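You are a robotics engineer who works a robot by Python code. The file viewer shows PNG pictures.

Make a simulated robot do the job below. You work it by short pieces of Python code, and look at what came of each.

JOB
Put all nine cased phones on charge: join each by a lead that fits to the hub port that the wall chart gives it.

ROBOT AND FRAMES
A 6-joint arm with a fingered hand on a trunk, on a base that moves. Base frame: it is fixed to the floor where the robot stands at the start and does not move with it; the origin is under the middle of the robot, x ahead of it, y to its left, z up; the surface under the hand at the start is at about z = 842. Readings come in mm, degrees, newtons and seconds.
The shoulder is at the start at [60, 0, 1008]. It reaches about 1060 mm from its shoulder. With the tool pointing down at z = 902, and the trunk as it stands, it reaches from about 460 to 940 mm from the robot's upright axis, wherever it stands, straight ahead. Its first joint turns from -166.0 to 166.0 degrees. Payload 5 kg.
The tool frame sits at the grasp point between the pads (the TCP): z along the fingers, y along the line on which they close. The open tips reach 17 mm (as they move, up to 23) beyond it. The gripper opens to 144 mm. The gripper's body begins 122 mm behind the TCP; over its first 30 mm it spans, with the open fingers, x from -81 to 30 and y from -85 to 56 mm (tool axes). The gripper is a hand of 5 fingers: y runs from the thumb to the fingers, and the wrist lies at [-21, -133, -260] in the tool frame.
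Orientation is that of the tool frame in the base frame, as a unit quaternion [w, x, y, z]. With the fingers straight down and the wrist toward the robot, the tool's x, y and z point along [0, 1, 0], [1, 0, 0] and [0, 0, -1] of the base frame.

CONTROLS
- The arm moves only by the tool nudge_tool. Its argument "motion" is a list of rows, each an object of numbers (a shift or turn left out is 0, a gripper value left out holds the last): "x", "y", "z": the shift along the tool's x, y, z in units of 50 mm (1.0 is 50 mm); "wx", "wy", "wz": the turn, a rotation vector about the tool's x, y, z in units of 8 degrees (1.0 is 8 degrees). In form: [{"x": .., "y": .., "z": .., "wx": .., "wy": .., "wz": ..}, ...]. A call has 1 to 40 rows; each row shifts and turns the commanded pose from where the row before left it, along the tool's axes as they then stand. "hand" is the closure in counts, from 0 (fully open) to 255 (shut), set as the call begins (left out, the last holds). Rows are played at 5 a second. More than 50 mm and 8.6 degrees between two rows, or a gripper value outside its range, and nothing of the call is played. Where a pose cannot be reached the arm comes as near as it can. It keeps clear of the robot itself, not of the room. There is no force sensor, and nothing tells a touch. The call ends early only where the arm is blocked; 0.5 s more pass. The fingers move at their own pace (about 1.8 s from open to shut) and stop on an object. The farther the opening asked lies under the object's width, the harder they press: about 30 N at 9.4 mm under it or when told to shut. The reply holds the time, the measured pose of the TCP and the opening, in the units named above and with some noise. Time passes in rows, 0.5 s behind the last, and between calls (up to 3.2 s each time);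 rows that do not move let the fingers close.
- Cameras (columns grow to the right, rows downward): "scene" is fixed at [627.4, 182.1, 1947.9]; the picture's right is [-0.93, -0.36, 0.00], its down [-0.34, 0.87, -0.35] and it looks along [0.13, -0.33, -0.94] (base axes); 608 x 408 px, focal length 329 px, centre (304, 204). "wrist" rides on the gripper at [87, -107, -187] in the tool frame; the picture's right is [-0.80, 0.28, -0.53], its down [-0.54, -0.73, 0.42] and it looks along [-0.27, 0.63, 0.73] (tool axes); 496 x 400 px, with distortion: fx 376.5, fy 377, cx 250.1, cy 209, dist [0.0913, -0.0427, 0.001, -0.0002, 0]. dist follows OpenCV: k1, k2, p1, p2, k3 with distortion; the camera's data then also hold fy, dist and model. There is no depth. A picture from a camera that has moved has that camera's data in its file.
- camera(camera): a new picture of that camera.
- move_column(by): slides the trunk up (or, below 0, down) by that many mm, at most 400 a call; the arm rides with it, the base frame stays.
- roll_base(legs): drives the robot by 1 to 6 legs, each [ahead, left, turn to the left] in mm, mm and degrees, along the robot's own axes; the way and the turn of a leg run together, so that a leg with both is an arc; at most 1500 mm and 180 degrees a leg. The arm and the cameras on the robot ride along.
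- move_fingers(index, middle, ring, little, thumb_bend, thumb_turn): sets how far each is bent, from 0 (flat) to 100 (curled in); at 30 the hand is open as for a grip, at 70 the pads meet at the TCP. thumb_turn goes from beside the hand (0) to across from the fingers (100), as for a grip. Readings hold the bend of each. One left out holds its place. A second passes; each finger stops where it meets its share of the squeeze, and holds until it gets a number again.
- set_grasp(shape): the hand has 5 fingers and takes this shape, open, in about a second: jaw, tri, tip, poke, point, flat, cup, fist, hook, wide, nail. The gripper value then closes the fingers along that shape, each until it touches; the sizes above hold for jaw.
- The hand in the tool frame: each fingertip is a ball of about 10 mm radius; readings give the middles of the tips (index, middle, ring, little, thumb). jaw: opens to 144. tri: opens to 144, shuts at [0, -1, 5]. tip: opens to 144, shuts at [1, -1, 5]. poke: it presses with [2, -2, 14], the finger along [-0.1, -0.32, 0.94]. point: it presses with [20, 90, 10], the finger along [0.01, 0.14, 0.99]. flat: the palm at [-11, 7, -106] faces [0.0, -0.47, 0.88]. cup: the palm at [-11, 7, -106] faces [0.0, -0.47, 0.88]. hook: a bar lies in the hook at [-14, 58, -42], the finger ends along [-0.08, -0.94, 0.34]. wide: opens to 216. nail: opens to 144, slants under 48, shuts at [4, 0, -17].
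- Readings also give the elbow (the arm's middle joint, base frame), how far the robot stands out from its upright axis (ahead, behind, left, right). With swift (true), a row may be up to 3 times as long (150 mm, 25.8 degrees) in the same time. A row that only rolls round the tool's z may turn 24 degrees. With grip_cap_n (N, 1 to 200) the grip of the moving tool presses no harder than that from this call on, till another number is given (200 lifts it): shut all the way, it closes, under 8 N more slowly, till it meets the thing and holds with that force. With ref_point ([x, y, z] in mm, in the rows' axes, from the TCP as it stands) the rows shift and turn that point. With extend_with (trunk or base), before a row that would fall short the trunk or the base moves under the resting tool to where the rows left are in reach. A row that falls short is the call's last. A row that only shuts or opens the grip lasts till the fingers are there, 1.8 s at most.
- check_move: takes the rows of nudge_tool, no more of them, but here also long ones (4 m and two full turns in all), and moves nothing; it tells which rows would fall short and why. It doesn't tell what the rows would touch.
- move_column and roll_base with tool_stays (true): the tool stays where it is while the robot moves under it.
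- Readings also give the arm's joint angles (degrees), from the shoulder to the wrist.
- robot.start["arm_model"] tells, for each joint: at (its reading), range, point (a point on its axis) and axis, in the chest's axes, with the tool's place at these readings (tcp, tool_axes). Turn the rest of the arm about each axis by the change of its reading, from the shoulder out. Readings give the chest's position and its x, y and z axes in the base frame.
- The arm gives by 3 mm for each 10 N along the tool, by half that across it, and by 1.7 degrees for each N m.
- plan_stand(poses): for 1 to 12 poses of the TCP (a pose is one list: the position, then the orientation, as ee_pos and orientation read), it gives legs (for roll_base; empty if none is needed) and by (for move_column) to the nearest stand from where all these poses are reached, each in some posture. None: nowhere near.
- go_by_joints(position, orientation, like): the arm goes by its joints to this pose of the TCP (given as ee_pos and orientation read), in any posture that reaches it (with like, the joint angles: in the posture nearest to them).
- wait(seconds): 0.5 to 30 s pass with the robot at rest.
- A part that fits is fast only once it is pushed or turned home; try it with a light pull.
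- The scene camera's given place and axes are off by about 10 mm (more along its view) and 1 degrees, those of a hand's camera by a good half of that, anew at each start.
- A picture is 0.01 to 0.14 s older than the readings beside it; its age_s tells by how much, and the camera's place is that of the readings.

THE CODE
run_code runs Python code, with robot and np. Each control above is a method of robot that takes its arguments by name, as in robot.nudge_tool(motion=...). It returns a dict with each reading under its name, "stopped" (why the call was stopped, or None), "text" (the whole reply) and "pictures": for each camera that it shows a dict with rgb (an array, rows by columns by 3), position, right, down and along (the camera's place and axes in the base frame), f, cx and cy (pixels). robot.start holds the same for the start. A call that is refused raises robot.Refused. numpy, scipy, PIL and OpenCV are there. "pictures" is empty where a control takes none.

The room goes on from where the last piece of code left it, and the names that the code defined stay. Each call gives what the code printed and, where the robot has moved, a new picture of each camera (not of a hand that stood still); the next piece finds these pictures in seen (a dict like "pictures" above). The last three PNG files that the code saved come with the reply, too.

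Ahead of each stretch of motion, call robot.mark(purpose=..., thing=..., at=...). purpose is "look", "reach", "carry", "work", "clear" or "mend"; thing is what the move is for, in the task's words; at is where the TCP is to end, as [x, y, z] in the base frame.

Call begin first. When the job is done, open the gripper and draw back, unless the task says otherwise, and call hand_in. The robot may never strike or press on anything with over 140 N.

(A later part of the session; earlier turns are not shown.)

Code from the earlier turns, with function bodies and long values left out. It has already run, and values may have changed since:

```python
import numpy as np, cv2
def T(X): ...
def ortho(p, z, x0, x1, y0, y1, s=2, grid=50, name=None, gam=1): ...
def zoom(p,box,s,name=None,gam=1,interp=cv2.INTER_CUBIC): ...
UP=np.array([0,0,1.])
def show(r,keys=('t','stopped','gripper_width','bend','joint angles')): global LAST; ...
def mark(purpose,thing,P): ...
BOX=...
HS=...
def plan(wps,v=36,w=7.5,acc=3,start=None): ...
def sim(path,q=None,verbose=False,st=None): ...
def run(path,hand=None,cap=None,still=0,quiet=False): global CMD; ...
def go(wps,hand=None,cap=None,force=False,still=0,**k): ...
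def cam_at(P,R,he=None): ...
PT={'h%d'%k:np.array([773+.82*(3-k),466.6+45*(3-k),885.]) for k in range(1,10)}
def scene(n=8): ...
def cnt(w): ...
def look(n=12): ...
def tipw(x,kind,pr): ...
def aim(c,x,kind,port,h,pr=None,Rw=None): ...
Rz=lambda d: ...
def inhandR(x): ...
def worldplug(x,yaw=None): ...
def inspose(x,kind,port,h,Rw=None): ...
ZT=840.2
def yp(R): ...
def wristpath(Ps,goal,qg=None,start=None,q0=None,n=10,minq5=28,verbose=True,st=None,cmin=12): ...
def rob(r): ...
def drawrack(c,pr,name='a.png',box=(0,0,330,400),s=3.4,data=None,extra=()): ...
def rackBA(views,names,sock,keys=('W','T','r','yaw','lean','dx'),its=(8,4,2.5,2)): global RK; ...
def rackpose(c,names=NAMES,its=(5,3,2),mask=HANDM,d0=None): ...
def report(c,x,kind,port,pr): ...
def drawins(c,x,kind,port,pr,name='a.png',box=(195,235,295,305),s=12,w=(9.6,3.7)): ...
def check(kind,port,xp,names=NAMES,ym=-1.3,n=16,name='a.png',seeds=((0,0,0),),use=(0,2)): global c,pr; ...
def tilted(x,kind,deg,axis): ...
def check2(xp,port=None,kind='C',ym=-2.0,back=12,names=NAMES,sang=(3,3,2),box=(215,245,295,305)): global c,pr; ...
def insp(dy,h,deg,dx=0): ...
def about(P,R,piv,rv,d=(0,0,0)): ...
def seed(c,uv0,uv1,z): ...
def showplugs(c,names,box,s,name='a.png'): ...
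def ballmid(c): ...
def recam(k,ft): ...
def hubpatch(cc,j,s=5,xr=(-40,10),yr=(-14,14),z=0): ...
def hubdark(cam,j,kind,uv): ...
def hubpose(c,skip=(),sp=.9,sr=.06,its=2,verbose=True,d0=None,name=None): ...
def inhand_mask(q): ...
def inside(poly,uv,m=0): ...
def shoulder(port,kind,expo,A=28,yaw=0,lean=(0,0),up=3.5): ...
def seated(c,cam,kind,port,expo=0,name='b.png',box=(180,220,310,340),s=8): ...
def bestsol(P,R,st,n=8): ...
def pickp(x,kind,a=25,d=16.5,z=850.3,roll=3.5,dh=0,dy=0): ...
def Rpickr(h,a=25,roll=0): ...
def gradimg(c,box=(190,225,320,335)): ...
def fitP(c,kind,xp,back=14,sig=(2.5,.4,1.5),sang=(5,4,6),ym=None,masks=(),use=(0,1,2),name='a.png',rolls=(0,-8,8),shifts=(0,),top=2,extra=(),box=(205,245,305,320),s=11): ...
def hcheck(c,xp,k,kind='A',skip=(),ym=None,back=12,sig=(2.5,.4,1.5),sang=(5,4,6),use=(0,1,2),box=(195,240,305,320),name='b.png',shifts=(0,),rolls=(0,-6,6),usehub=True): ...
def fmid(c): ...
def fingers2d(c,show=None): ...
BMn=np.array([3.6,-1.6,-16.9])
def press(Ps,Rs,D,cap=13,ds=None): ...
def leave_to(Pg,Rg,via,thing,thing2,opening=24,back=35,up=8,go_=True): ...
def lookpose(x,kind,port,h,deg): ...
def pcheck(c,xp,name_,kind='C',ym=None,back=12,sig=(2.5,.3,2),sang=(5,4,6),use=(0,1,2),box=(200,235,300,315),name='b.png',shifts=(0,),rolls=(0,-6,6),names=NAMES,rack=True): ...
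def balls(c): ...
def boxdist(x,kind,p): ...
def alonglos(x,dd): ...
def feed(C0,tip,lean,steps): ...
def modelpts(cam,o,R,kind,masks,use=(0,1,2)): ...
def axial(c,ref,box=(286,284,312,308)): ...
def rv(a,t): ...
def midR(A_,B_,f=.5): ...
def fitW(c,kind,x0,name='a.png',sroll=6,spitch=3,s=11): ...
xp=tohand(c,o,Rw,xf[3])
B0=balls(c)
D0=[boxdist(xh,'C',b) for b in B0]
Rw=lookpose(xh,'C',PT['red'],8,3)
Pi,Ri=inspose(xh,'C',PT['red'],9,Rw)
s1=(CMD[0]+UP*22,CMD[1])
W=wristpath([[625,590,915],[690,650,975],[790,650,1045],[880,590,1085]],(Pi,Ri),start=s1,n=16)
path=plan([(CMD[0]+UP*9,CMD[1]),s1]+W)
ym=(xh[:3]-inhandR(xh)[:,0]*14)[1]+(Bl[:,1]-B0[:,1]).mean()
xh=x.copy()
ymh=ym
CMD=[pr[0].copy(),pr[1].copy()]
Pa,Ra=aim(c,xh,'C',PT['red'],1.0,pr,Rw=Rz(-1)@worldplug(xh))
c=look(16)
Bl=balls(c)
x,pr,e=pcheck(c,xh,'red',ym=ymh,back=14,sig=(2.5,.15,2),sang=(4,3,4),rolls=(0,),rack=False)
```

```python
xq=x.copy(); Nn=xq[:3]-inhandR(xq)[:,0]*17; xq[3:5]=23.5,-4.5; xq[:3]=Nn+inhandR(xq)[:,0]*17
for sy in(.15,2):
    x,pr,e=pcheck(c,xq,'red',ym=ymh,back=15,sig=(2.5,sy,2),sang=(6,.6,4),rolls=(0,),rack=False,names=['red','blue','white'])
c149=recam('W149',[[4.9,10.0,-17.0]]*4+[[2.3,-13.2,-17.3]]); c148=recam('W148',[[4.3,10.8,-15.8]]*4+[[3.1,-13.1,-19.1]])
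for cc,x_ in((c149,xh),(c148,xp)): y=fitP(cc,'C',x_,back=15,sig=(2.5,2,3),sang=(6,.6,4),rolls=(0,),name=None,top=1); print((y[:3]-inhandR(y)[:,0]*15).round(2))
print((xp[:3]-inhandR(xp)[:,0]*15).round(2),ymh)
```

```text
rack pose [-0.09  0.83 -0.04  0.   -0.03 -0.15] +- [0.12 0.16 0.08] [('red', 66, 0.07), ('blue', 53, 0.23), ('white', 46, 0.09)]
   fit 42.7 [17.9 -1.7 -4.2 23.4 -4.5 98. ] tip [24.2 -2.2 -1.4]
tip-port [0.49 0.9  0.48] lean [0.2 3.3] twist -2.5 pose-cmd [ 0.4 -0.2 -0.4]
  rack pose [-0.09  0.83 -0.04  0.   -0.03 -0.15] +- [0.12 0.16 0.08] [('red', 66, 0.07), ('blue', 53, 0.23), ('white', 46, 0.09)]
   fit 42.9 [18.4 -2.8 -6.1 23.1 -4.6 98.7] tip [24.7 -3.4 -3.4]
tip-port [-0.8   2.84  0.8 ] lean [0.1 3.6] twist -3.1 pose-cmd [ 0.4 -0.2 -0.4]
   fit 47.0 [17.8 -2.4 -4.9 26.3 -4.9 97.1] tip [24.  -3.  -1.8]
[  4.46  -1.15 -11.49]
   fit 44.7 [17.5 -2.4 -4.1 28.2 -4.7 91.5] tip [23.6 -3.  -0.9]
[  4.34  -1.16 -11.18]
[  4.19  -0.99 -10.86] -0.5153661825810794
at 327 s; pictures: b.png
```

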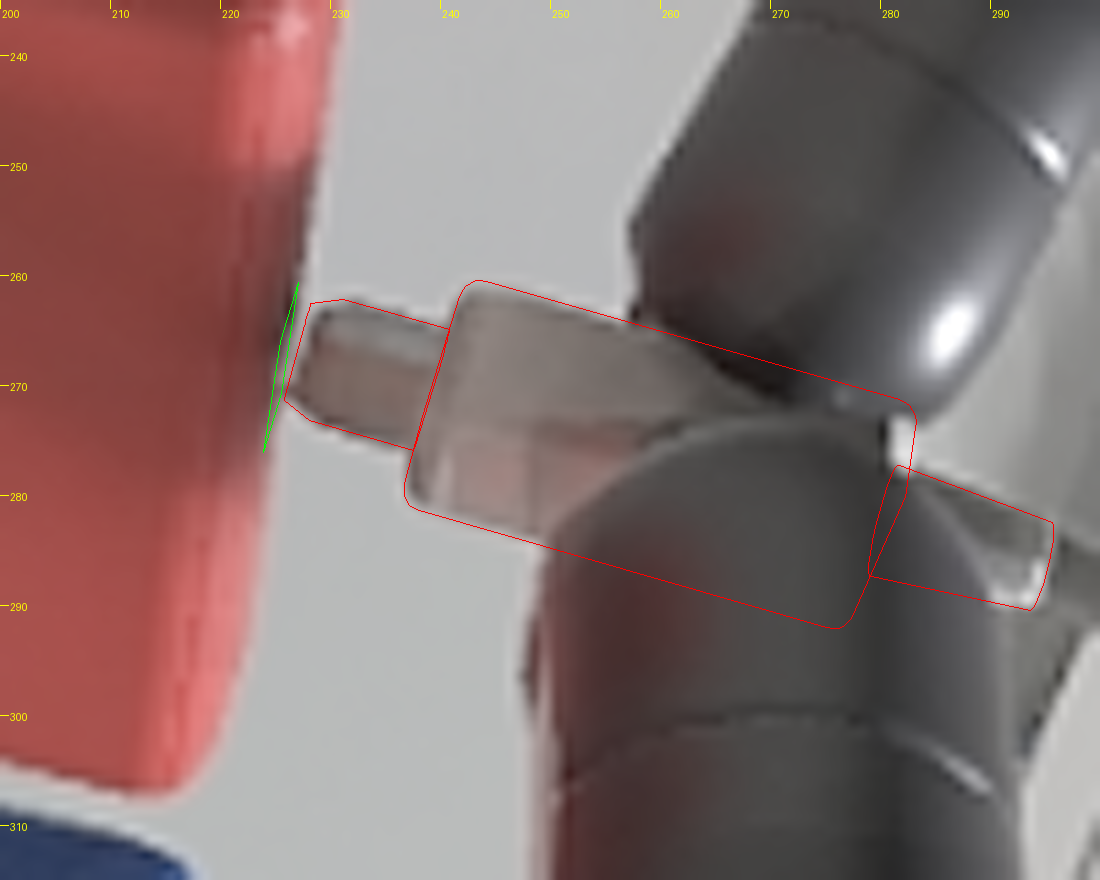

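```python
xh=fitP(c,'C',xq,back=15,ym=-.75,sig=(2.5,.1,2),sang=(6,.6,4),rolls=(0,),name=None,top=1); e=report(c,xh,'C',PT['red'],pr)
C0=(CMD[0].copy(),CMD[1].copy()); tip=tipw(xh,'C',CMD); dd=np.r_[-e[:2],0]
r_=np.array([-3.0,0,2.0])
run([about(*C0,tip,r_*.6,d=dd+[0,0,.1]),about(*C0,tip,r_,d=dd+[0,0,-1]),about(*C0,tip,r_,d=dd+[0,0,-3]),about(*C0,tip,r_,d=dd+[0,0,-5])],still=1,cap=15)
c=look(16); print(LAST['fingertips'])
x,pr,e=pcheck(c,xh,'red',back=15,sig=(3,.3,1),sang=(5,1.5,4),rolls=(0,),shifts=(0,-1.5),rack=False,names=['red','blue','white'])
```

```text
fit 46.5 [18.1 -1.9 -4.4 24.2 -4.5 98.6] tip [24.4 -2.5 -1.6]
tip-port [0.24 1.14 0.35] lean [0.2 2.5] twist -3.1 pose-cmd [ 0.4 -0.2 -0.4]
TCP [ 912.4  553.7 1047.3] t=328.3 stopped=None gripper_width=2.3 bend=[74.0, 100.0, 100.0, 100.0, 55.0, 100.0] joint angles=[4.8, 59.8, 0.0, 53.9, 124.7, -85.2, -116.3]
   meas-cmd [1.6 0.9 1.4] [ 0.35  0.19 -0.06]
W151 pose-cmd [0.9 0.4 1.7] [ 0.33  0.1  -0.14] fk-cmd [1.2 0.3 2.7]
[[5.3, 10.9, -16.1], [-12.3, -2.6, -83.0], [-36.3, -5.6, -92.7], [-51.8, -7.6, -99.7], [1.7, -12.1, -19.6]]
  rack pose [ 0.42  0.69 -0.52 -0.02 -0.09 -0.13] +- [0.13 0.16 0.08] [('red', 106, 0.07), ('blue', 55, 0.23), ('white', 38, 0.14)]
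   fit 32.6 [15.9 -2.2 -4.3 29.5 -5.2 98.4] tip [21.8 -2.8 -0.9]
tip-port [ 0.56 -0.27 -1.04] lean [-0.  -5.4] twist -1.5 pose-cmd [1.3 1.1 1.1]
at 328 s; pictures: scene, wrist, b.png
```

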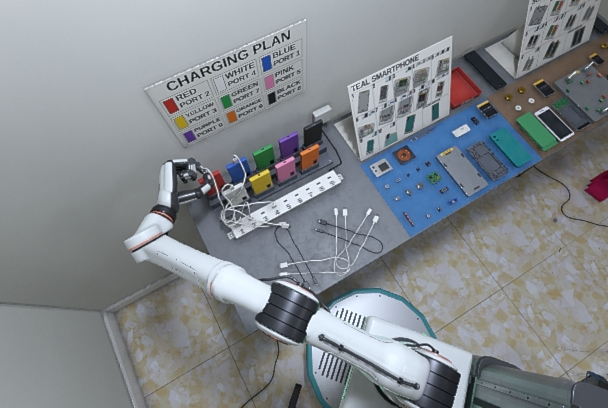

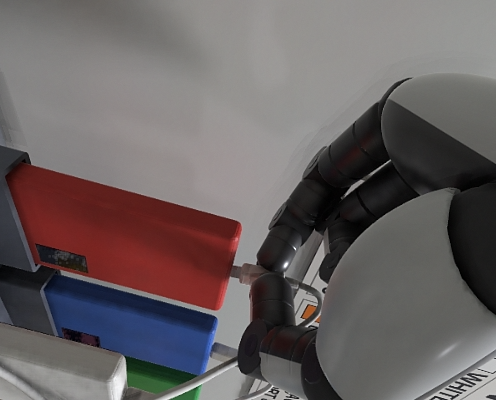

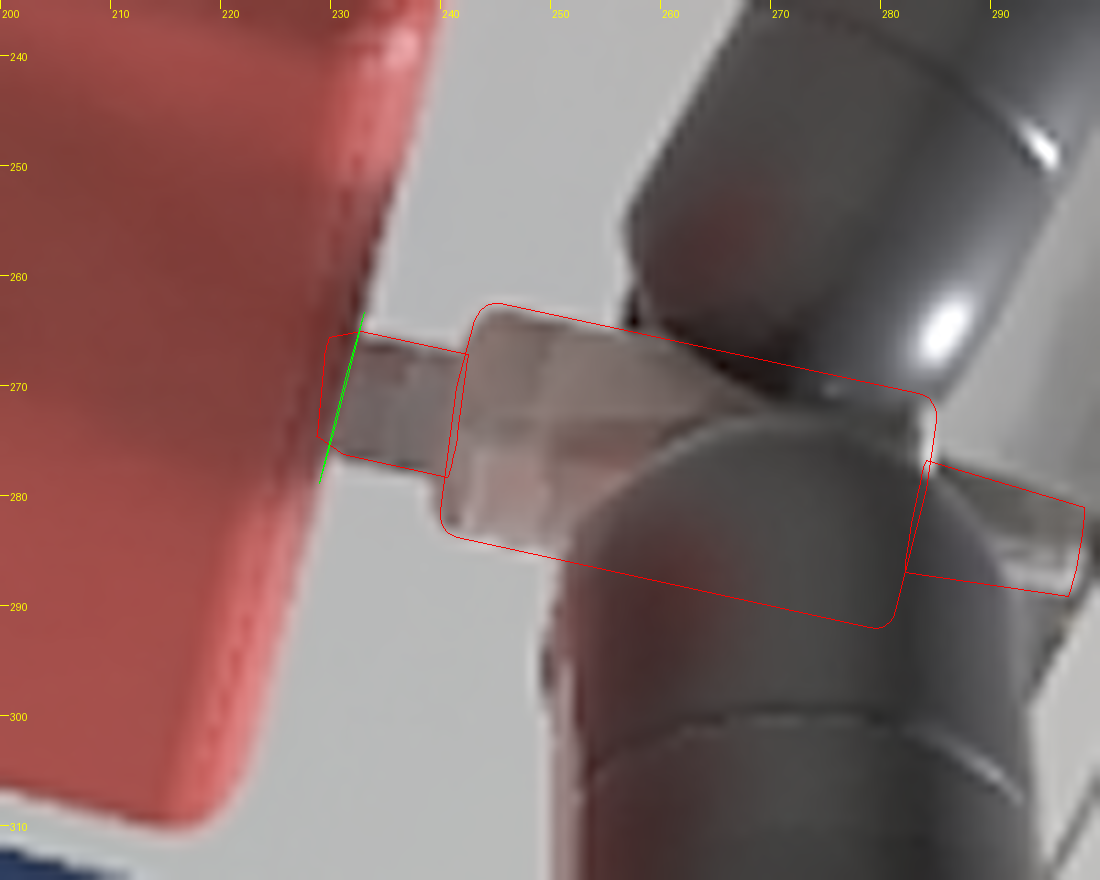

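```python
x151=x.copy(); C0=(CMD[0].copy(),CMD[1].copy())
run([(C0[0]+d,C0[1]) for d in([-.6,-1.2,-.2],[-1.2,-2.3,-1.0],[-1.2,-2.6,-2.2])],still=1)
c=look(16); print(LAST['fingertips'])
x,pr,e=pcheck(c,x151,'red',back=14,sig=(3,.3,1),sang=(6,1.5,4),rolls=(0,),shifts=(0,-1.5),rack=False,names=['red','blue','white'])
```

```text
TCP [ 909.7  551.3 1046. ] t=329.3 stopped=None gripper_width=1.9 bend=[74.0, 100.0, 100.0, 100.0, 55.0, 100.0] joint angles=[4.9, 59.5, 0.0, 54.8, 124.4, -85.1, -115.8]
   meas-cmd [0.1 1.1 2.3] [ 0.29  0.04 -0.09]
W152 pose-cmd [0.2 1.2 2.5] [ 0.27 -0.01 -0.14] fk-cmd [1.  0.3 2.9]
[[5.7, 11.4, -14.5], [-12.3, -2.6, -83.0], [-36.3, -5.6, -92.7], [-51.8, -7.6, -99.7], [1.7, -12.1, -19.6]]
  rack pose [ 1.06  1.15 -0.23  0.02 -0.08 -0.12] +- [0.12 0.16 0.07] [('red', 106, 0.06), ('blue', 55, 0.19), ('white', 40, 0.12)]
   fit 30.8 [16.9 -1.8 -5.5 25.3 -4.5 96.4] tip [23.1 -2.4 -2.6]
tip-port [-0.41  0.38 -2.57] lean [ 0.3 -1.2] twist 0.8 pose-cmd [1.2 2.3 2.3]
at 329 s; pictures: scene, wrist, b.png
```

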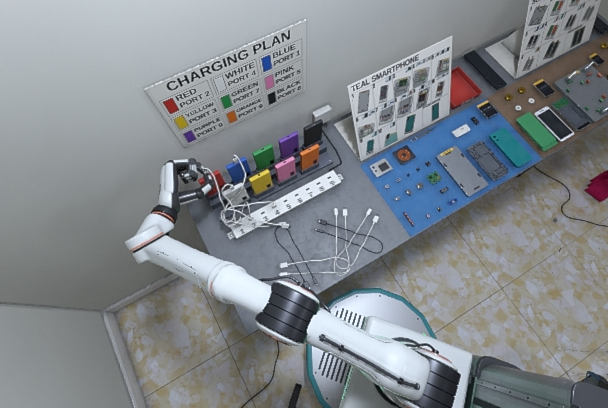

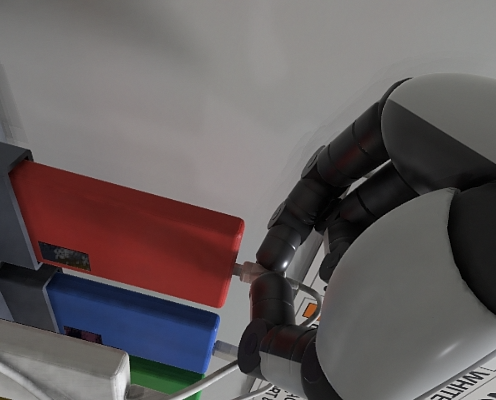

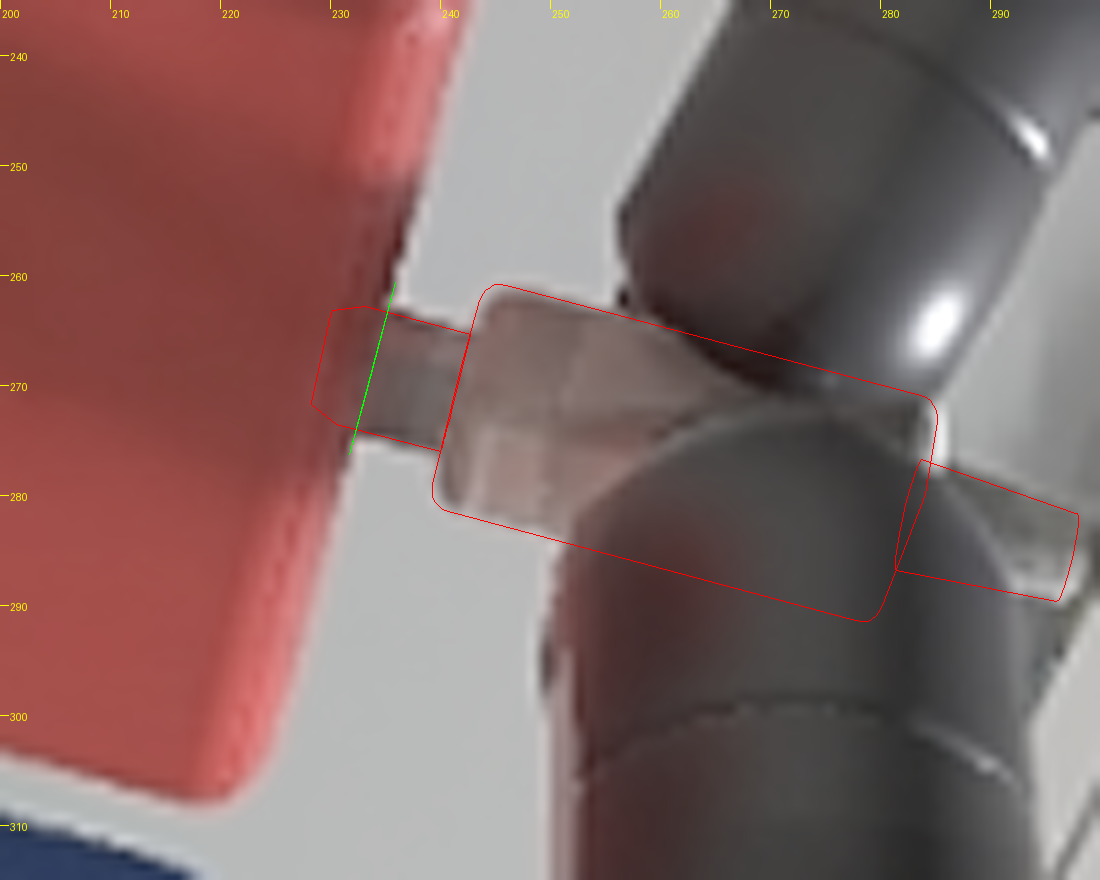

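```python
x152=x.copy(); C0=(CMD[0].copy(),CMD[1].copy())
run([(C0[0]+d,C0[1]) for d in([.2,.3,-1.5],[.8,.6,-3],[0,0,-4.3],[.6,.8,-5.5],[.3,.4,-6.5])],still=1)
c=look(16); print(LAST['fingertips'])
x,pr,e=pcheck(c,x152,'red',back=14,sig=(4,.3,1),sang=(4,1.5,3),rolls=(0,),shifts=(0,-2,-4),rack=False,names=['red','blue','white'],box=(215,235,315,315))
```

```text
TCP [ 909.7  550.7 1042.1] t=330.5 stopped=None gripper_width=1.9 bend=[74.0, 100.0, 100.0, 100.0, 55.0, 100.0] joint angles=[4.9, 59.7, 0.0, 54.9, 124.1, -85.0, -115.3]
   meas-cmd [-0.3  0.2  4.9] [ 0.27 -0.02 -0.18]
W153 pose-cmd [-0.   0.3  5.1] [ 0.26 -0.07 -0.19] fk-cmd [ 1.1 -0.1  6.7]
[[5.7, 11.4, -14.5], [-12.3, -2.6, -83.0], [-36.3, -5.6, -92.7], [-51.8, -7.6, -99.7], [1.7, -12.1, -19.6]]
  rack pose [ 0.8   1.14 -0.09  0.02 -0.1  -0.12] +- [0.13 0.16 0.07] [('red', 105, 0.08), ('blue', 55, 0.21), ('white', 40, 0.13)]
   fit 33.7 [14.4 -1.6 -7.6 24.6 -4.5 95. ] tip [20.6 -2.1 -4.7]
tip-port [-0.68  0.87 -3.16] lean [ 0.4 -0.5] twist 2.3 pose-cmd [0.8 1.5 5. ]
at 331 s; pictures: scene, wrist, b.png
```

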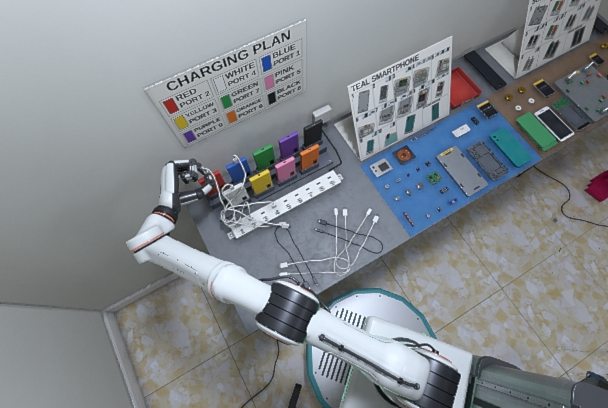

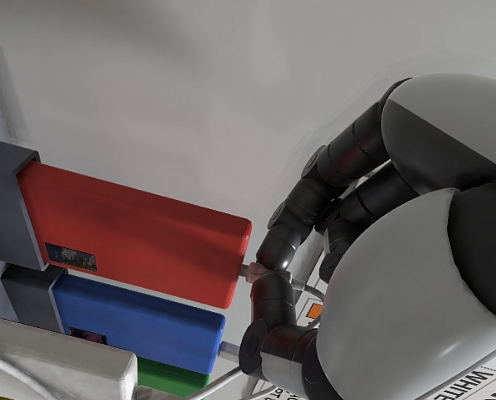

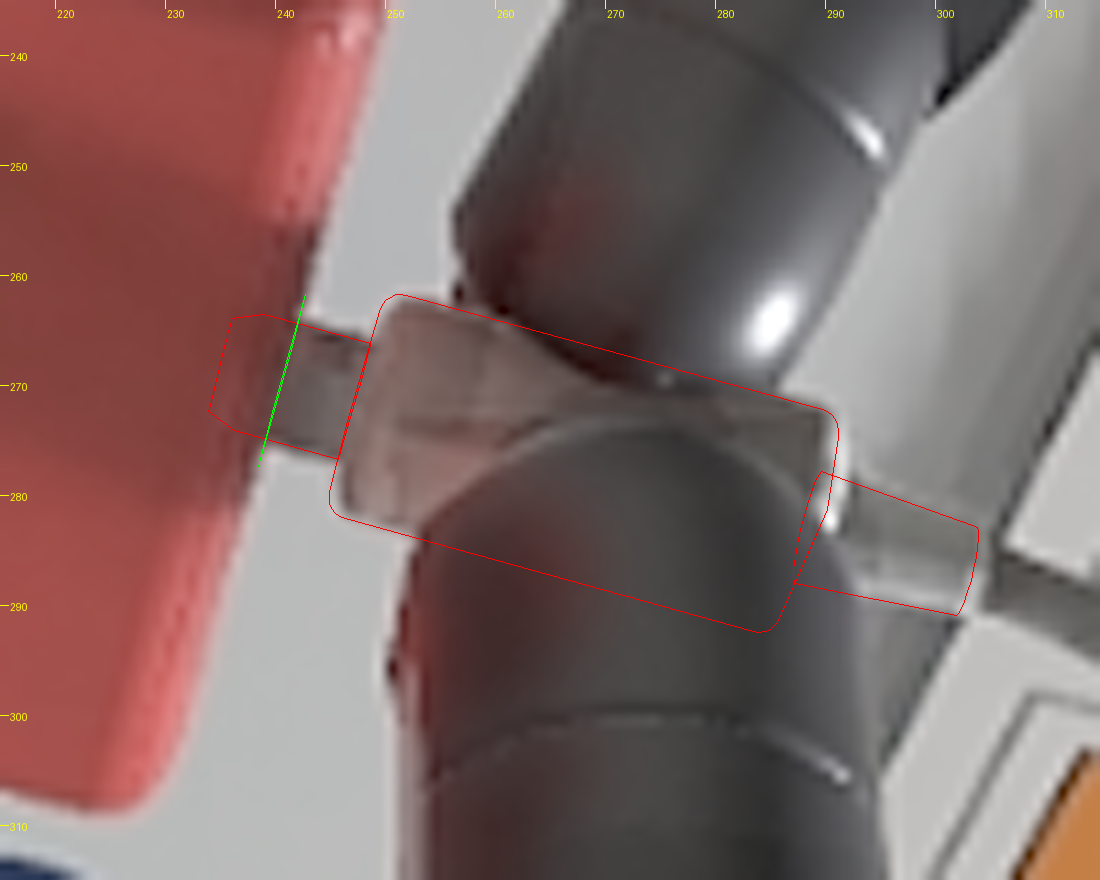

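```python
C0=(CMD[0].copy(),CMD[1].copy())
run([(C0[0]+[0,.3,2.5],C0[1]),(C0[0]+[0,.5,4.8],C0[1])])
run([tuple(CMD)],hand=cnt(15))
BMs=BMn.copy(); BMn=np.array([3.8,-.6,-16.9])
Ps,Rs=shoulder(PT['red'],'C',3.9,A=25,yaw=-86,up=3.8); Ps=Ps-[.9,1.2,-1.2]; BMn=BMs
go([(Ps,Rs)],v=10,w=7,acc=2)
c=look(12); print(LAST['fingertips'],ballmid(c))
pr=rackpose(c,['red','blue','white']); seated(c,cam_at(*pr),'C',PT['red'],3.9); print(pr[0]-CMD[0],pr[0]+pr[1]@np.array([3.8,-.6,-16.9])-PT['red'])
```

```text
TCP [ 910.3  552.  1043.1] t=331.2 stopped=None gripper_width=1.6 bend=[74.0, 100.0, 100.0, 100.0, 55.0, 100.0] joint angles=[4.9, 59.6, 0.0, 54.8, 124.4, -85.0, -115.7]
   meas-cmd [0.4 0.9 1.1] [ 0.35  0.19 -0.06]
TCP [ 909.   550.9 1041.6] t=332.7 stopped=None gripper_width=15.8 bend=[73.0, 94.0, 96.0, 97.0, 51.0, 100.0] joint angles=[5.0, 59.6, 0.0, 55.0, 124.3, -84.9, -115.6]
   meas-cmd [-0.9 -0.2 -0.4] [ 0.24  0.33 -0.1 ]
  sim: rows 3 err 0.0 jump 5 margin 31 q5 86..89 clear 19 ('knuckle', 'wall') q [   6.   62.    0.   46.  133.  -89. -124.]
TCP [ 910.5  546.3 1057.1] t=333.9 stopped=None gripper_width=15.9 bend=[73.0, 93.0, 95.0, 96.0, 51.0, 100.0] joint angles=[5.7, 62.0, 0.0, 46.4, 132.4, -89.0, -123.6]
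   meas-cmd [0.7 0.6 0.2] [0.02 0.15 0.25]
W154 pose-cmd [ 0.4  0.3 -0.6] [0.13 0.1  0.3 ] fk-cmd [-0.3 -0.8  0.7]
[[4.8, 18.5, -16.1], [-13.0, -6.0, -68.0], [-35.4, -9.9, -78.5], [-51.5, -10.8, -87.0], [3.1, -19.1, -18.5]] (array([ 927.69,  563.59, 1058.79]), array([ 890.07,  562.85, 1061.41]))
  rack pose [-0.05 -0.09 -0.63 -0.01 -0.07 -0.13] +- [0.12 0.16 0.08] [('red', 68, 0.09), ('blue', 53, 0.29), ('white', 71, 0.17)]
[ 0.31  0.19 -1.18] [-0.64 -1.03 31.06]
at 334 s; pictures: scene, wrist, b.png
```

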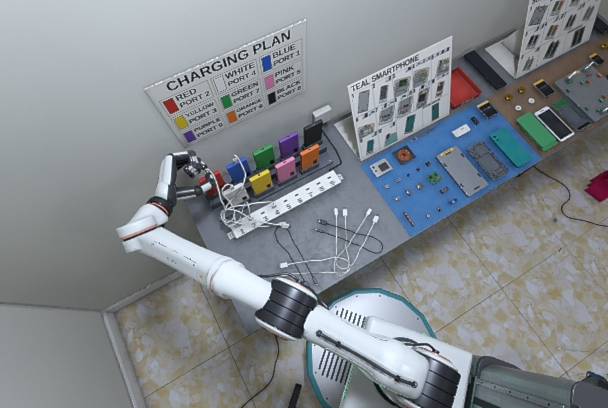

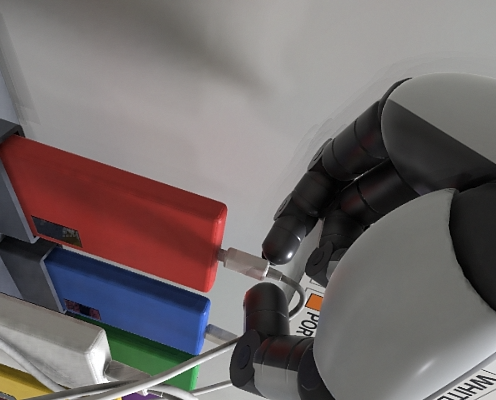

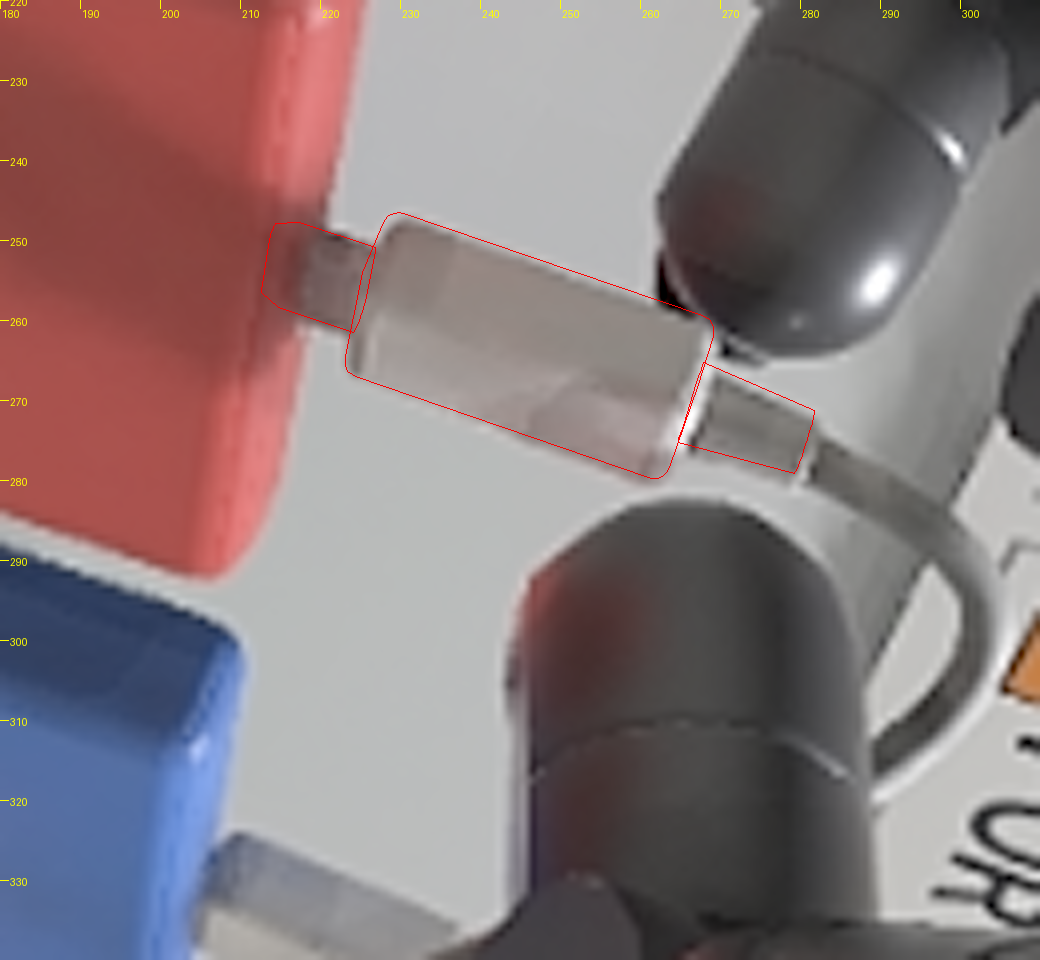

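```python
Ps=Ps+[.4,1.0,0]
press(Ps,Rs,11.5)
c=look(12); print(LAST['fingertips'])
pr=rackpose(c,['red','blue','white']); seated(c,cam_at(*pr),'C',PT['red'],0,box=(200,235,300,305),s=11); print(pr[0]-CMD[0],pr[0]+pr[1]@np.array([3.8,-.6,-16.9])-PT['red'])
```

```text
TCP [ 910.5  546.6 1056.5] t=334.7 stopped=None gripper_width=3.5 bend=[74.0, 93.0, 95.0, 96.0, 55.0, 100.0] joint angles=[5.7, 62.3, 0.0, 45.7, 132.6, -89.2, -123.8]
   meas-cmd [ 0.3 -0.1 -0.4] [0.02 0.15 0.25]
TCP [ 909.7  546.4 1050.7] t=336.3 stopped=None gripper_width=3.0 bend=[75.0, 100.0, 100.0, 100.0, 55.0, 100.0] joint angles=[5.7, 62.8, 0.0, 45.8, 132.2, -88.9, -123.1]
   meas-cmd [-0.5 -0.2  5.3] [ 0.26 -0.17  0.4 ]
W155 pose-cmd [-0.  -0.8  5.1] [ 0.27 -0.21  0.28] fk-cmd [ 1.  -0.8  6.4]
[[5.7, 10.1, -16.2], [-12.1, -3.4, -82.7], [-36.0, -7.3, -93.8], [-52.4, -7.1, -100.0], [2.5, -12.4, -19.4]]
  rack pose [ 1.1   0.46 -0.45 -0.02 -0.08 -0.12] +- [0.12 0.16 0.08] [('red', 66, 0.06), ('blue', 53, 0.33), ('white', 71, 0.16)]
[ 1.08 -0.37  4.67] [ 0.51 -0.59 25.44]
at 336 s; pictures: scene, wrist, b.png
```

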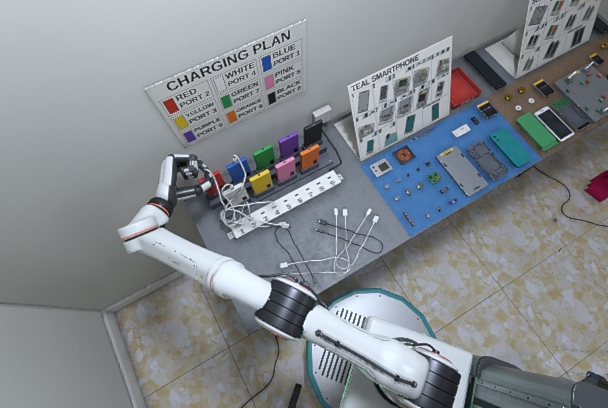

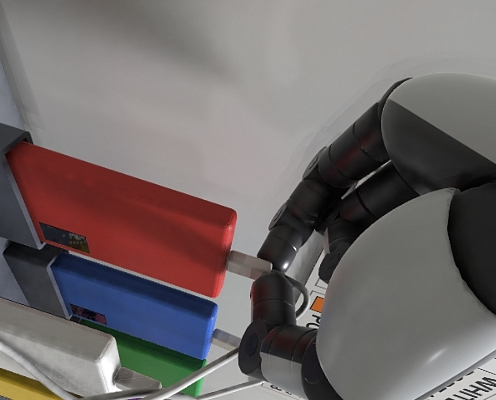

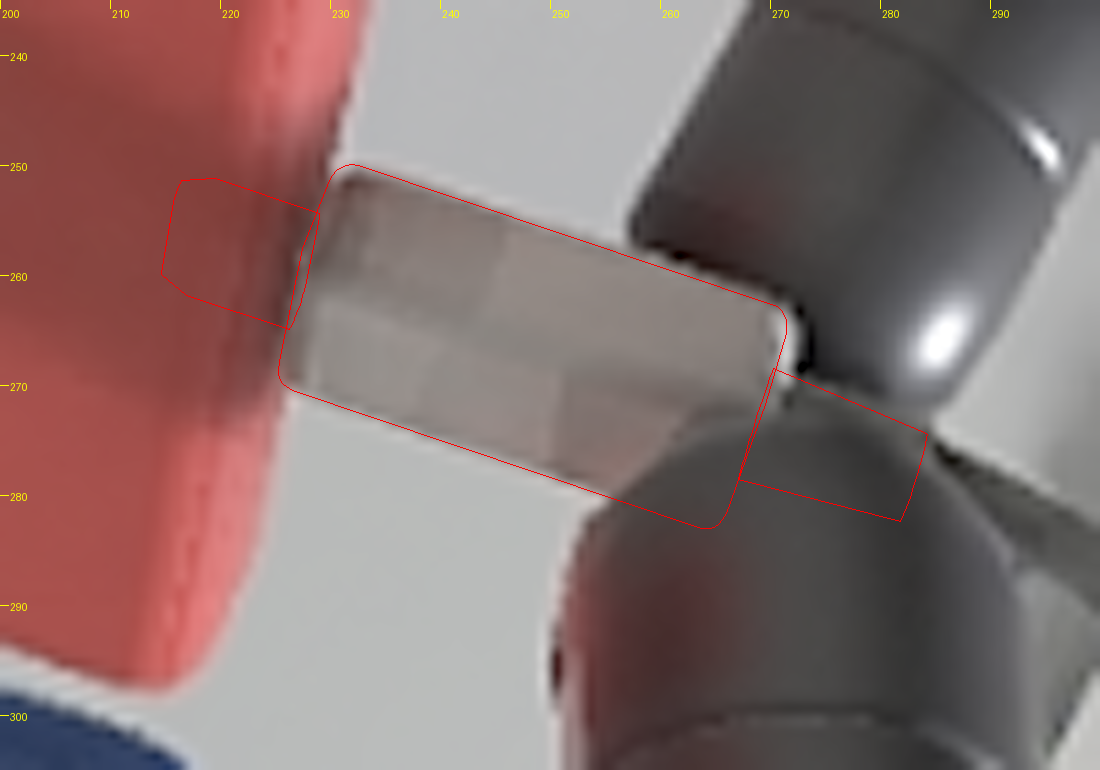

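```python
Pq=CMD[0].copy()
run([(Pq+[-.6,.6,-.9],Rs),(Pq+[0,.3,-1.7],Rs)],still=1)
c=look(8); pr=rackpose(c,['red','blue','white']); seated(c,cam_at(*pr),'C',PT['red'],0,box=(200,235,300,305),s=9,name='a.png'); print(pr[0]-CMD[0])
run([(Pq+[0,.3,z],Rs) for z in (1,4.5,7.5)],still=1)
c=look(10); print(LAST['fingertips'])
pr=rackpose(c,['red','blue','white']); print(pr[0]-CMD[0]); seated(c,cam_at(*pr),'C',PT['red'],0,box=(200,235,300,305),s=9)
sc=scene(12); ortho(sc,ZT+5,430,900,80,720,s=1.8,name='c.png',gam=.8)
```

```text
TCP [ 911.5  546.4 1050.1] t=337.0 stopped=None gripper_width=2.8 bend=[75.0, 100.0, 100.0, 100.0, 55.0, 100.0] joint angles=[5.7, 63.1, 0.0, 45.4, 132.3, -88.9, -123.2]
   meas-cmd [ 1.3 -0.5  6.4] [ 0.33 -0.17  0.22]
W156 pose-cmd [ 0.9 -0.5  5.7] [ 0.26 -0.21  0.17] fk-cmd [ 1.6 -0.5  6.7]
  rack pose [ 0.53  0.23 -0.31 -0.   -0.09 -0.1 ] +- [0.12 0.16 0.08] [('red', 65, 0.05), ('blue', 53, 0.24), ('white', 68, 0.18)]
[ 1.39 -0.26  5.35]
TCP [ 909.8  547.9 1054.5] t=338.7 stopped=None gripper_width=1.7 bend=[75.0, 100.0, 100.0, 100.0, 55.0, 100.0] joint angles=[5.6, 62.6, 0.0, 45.7, 132.5, -89.2, -123.6]
   meas-cmd [-0.4  1.   1.6] [-0.02  0.06  0.31]
W157 pose-cmd [-0.1  0.   0.6] [0.   0.04 0.26] fk-cmd [-0.2 -0.4  2.2]
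[[5.7, 10.1, -16.2], [-12.1, -3.4, -82.7], [-36.0, -7.3, -93.8], [-52.4, -7.1, -100.0], [4.3, -12.4, -18.0]]
  rack pose [ 0.89  0.02  0.22  0.02 -0.09 -0.12] +- [0.12 0.16 0.08] [('red', 67, 0.08), ('blue', 52, 0.33), ('white', 70, 0.14)]
[0.81 0.03 0.78]
at 339 s; pictures: scene, wrist, a.png, b.png, c.png
```

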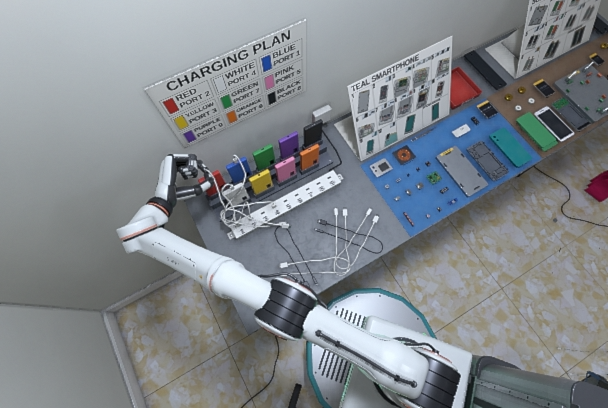

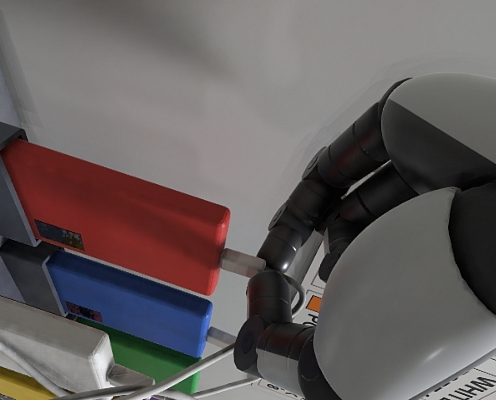

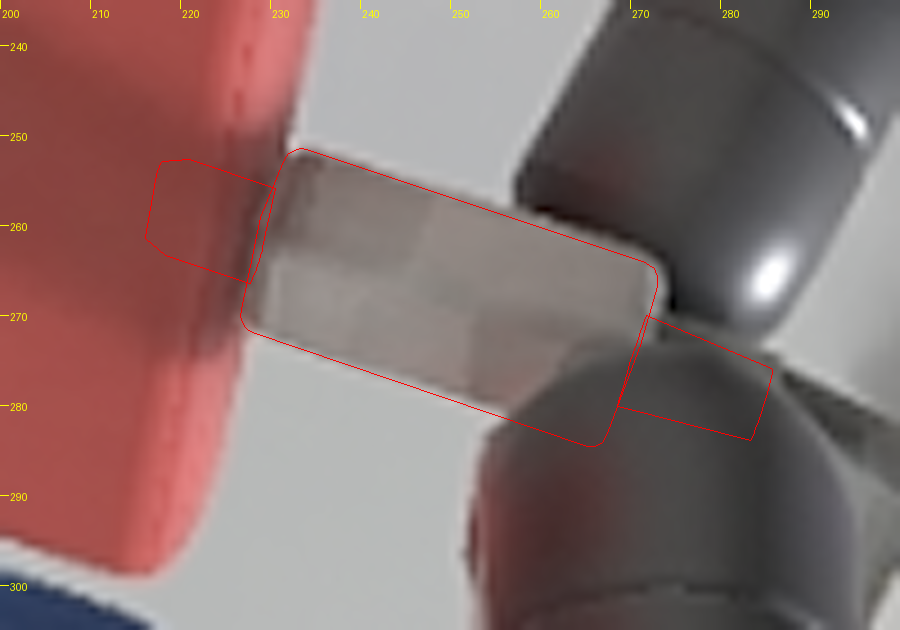

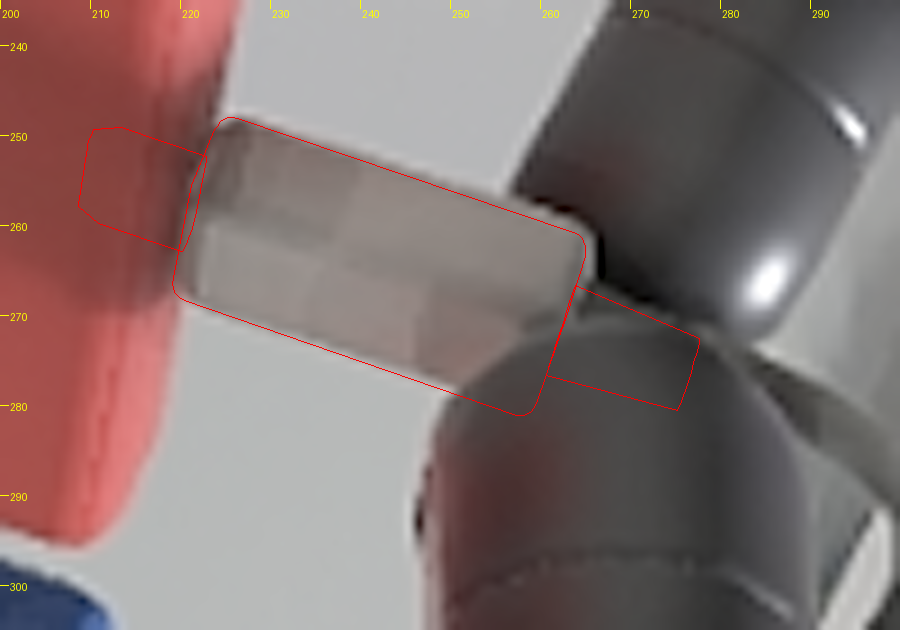

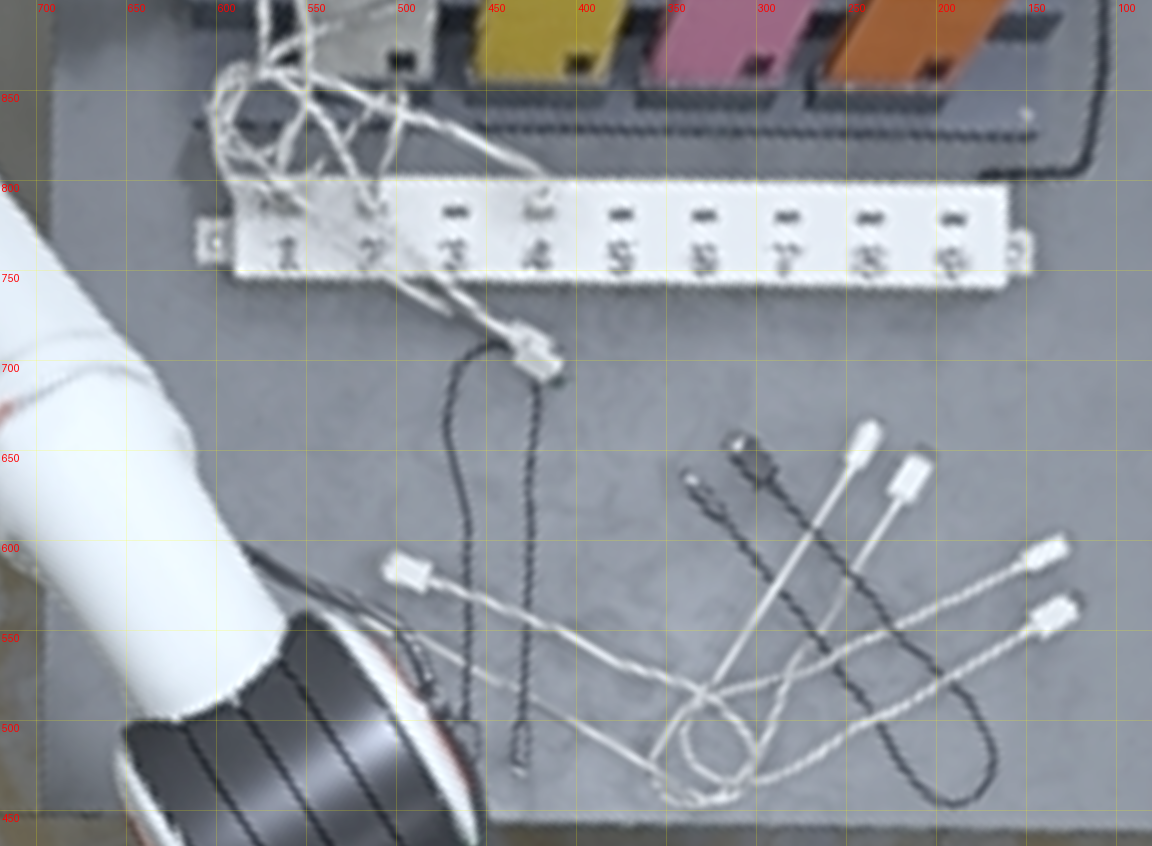

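```python
DONE=['blue','white','red']
sc=scene(30)
ortho(sc,ZT+8,650,900,370,630,s=4.4,name='a.png',gam=1.2,grid=25)
print(T(sc['position']))
```

```text
[ 381.1   528.35 1952.69]
at 339 s; pictures: a.png
```

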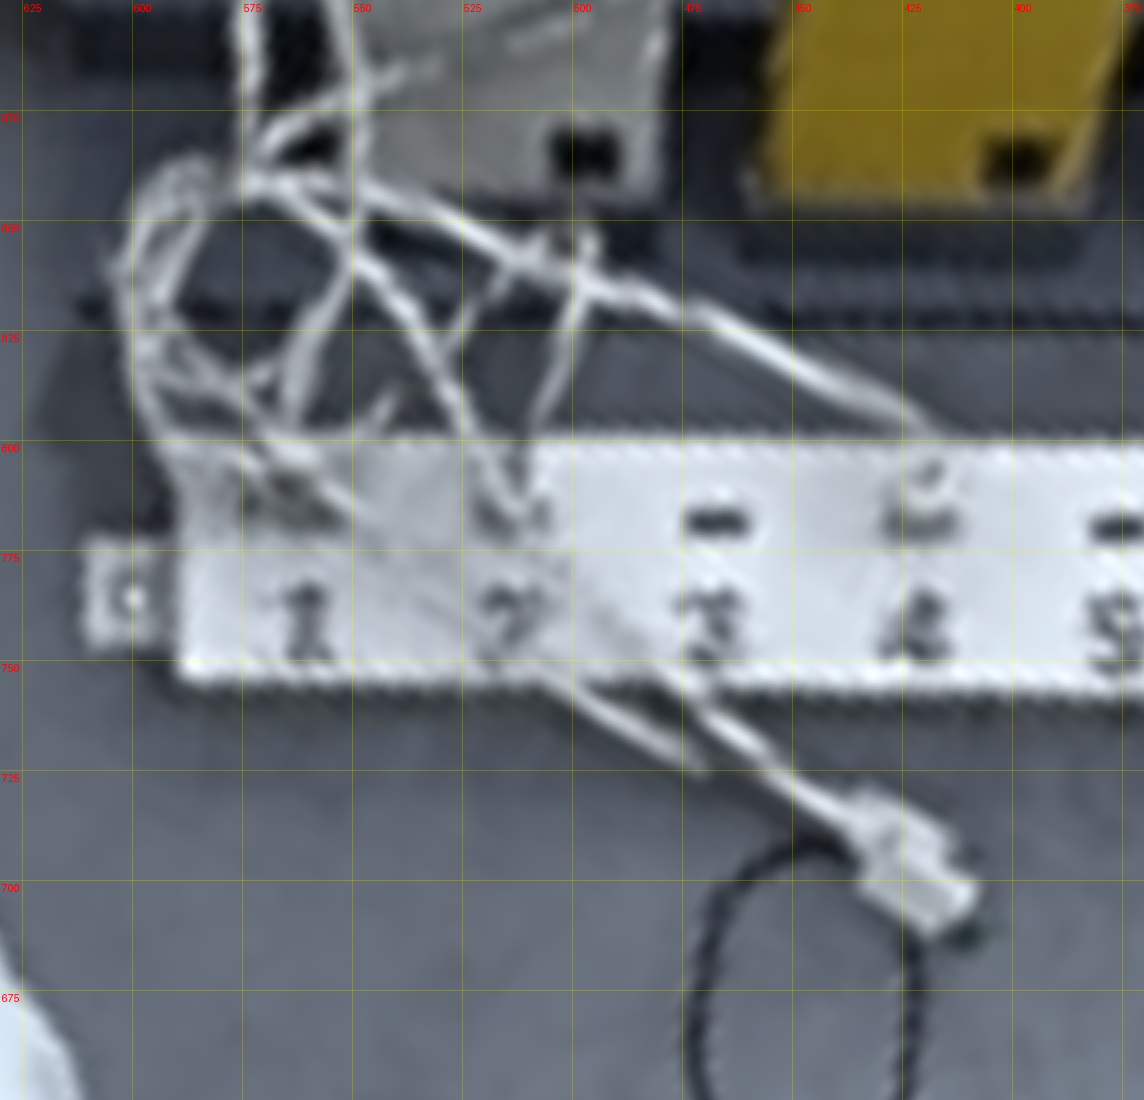

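```python
s=scene(16)
zoom(s,(100,0,608,408),2.2,'a.png')
ortho(s,ZT+5,430,860,60,720,s=1.8,name='b.png',gam=.8)
c=look(); zoom(c,(0,0,496,400),2,'c.png',gam=.7)
print(HS); print(BOX)
```

```text
W158 pose-cmd [-0.1  0.   0.6] [0.   0.04 0.26] fk-cmd [-0.2 -0.4  2.2]
{'palm': ((-24, -10, -125), 58), 'palm2': ((-21, -65, -185), 50), 'wrist': ((-21, -133, -260), 48), 'cam': ((92, -114, -185), 23), 'curl': ((-58, 15, -68), 14), 'knuckle': ((5, 55, -45), 14), 'thumb': ((0, -55, -90), 24), 'curl2': ((-38, 38, -53), 14)}
{'table': ((449, -2000, 700), (1000, 697, 842)), 'hub': ((736, 165, 800), (792, 587, 872)), 'front': ((834, 195, 800), (856, 560, 998)), 'back': ((896, 145, 800), (916, 612, 1032)), 'wall': ((995, -2000, 0), (1200, 2000, 2500)), 'board': ((790, -450, 800), (1000, 52, 1140))}
at 339 s; pictures: a.png, b.png, c.png
```

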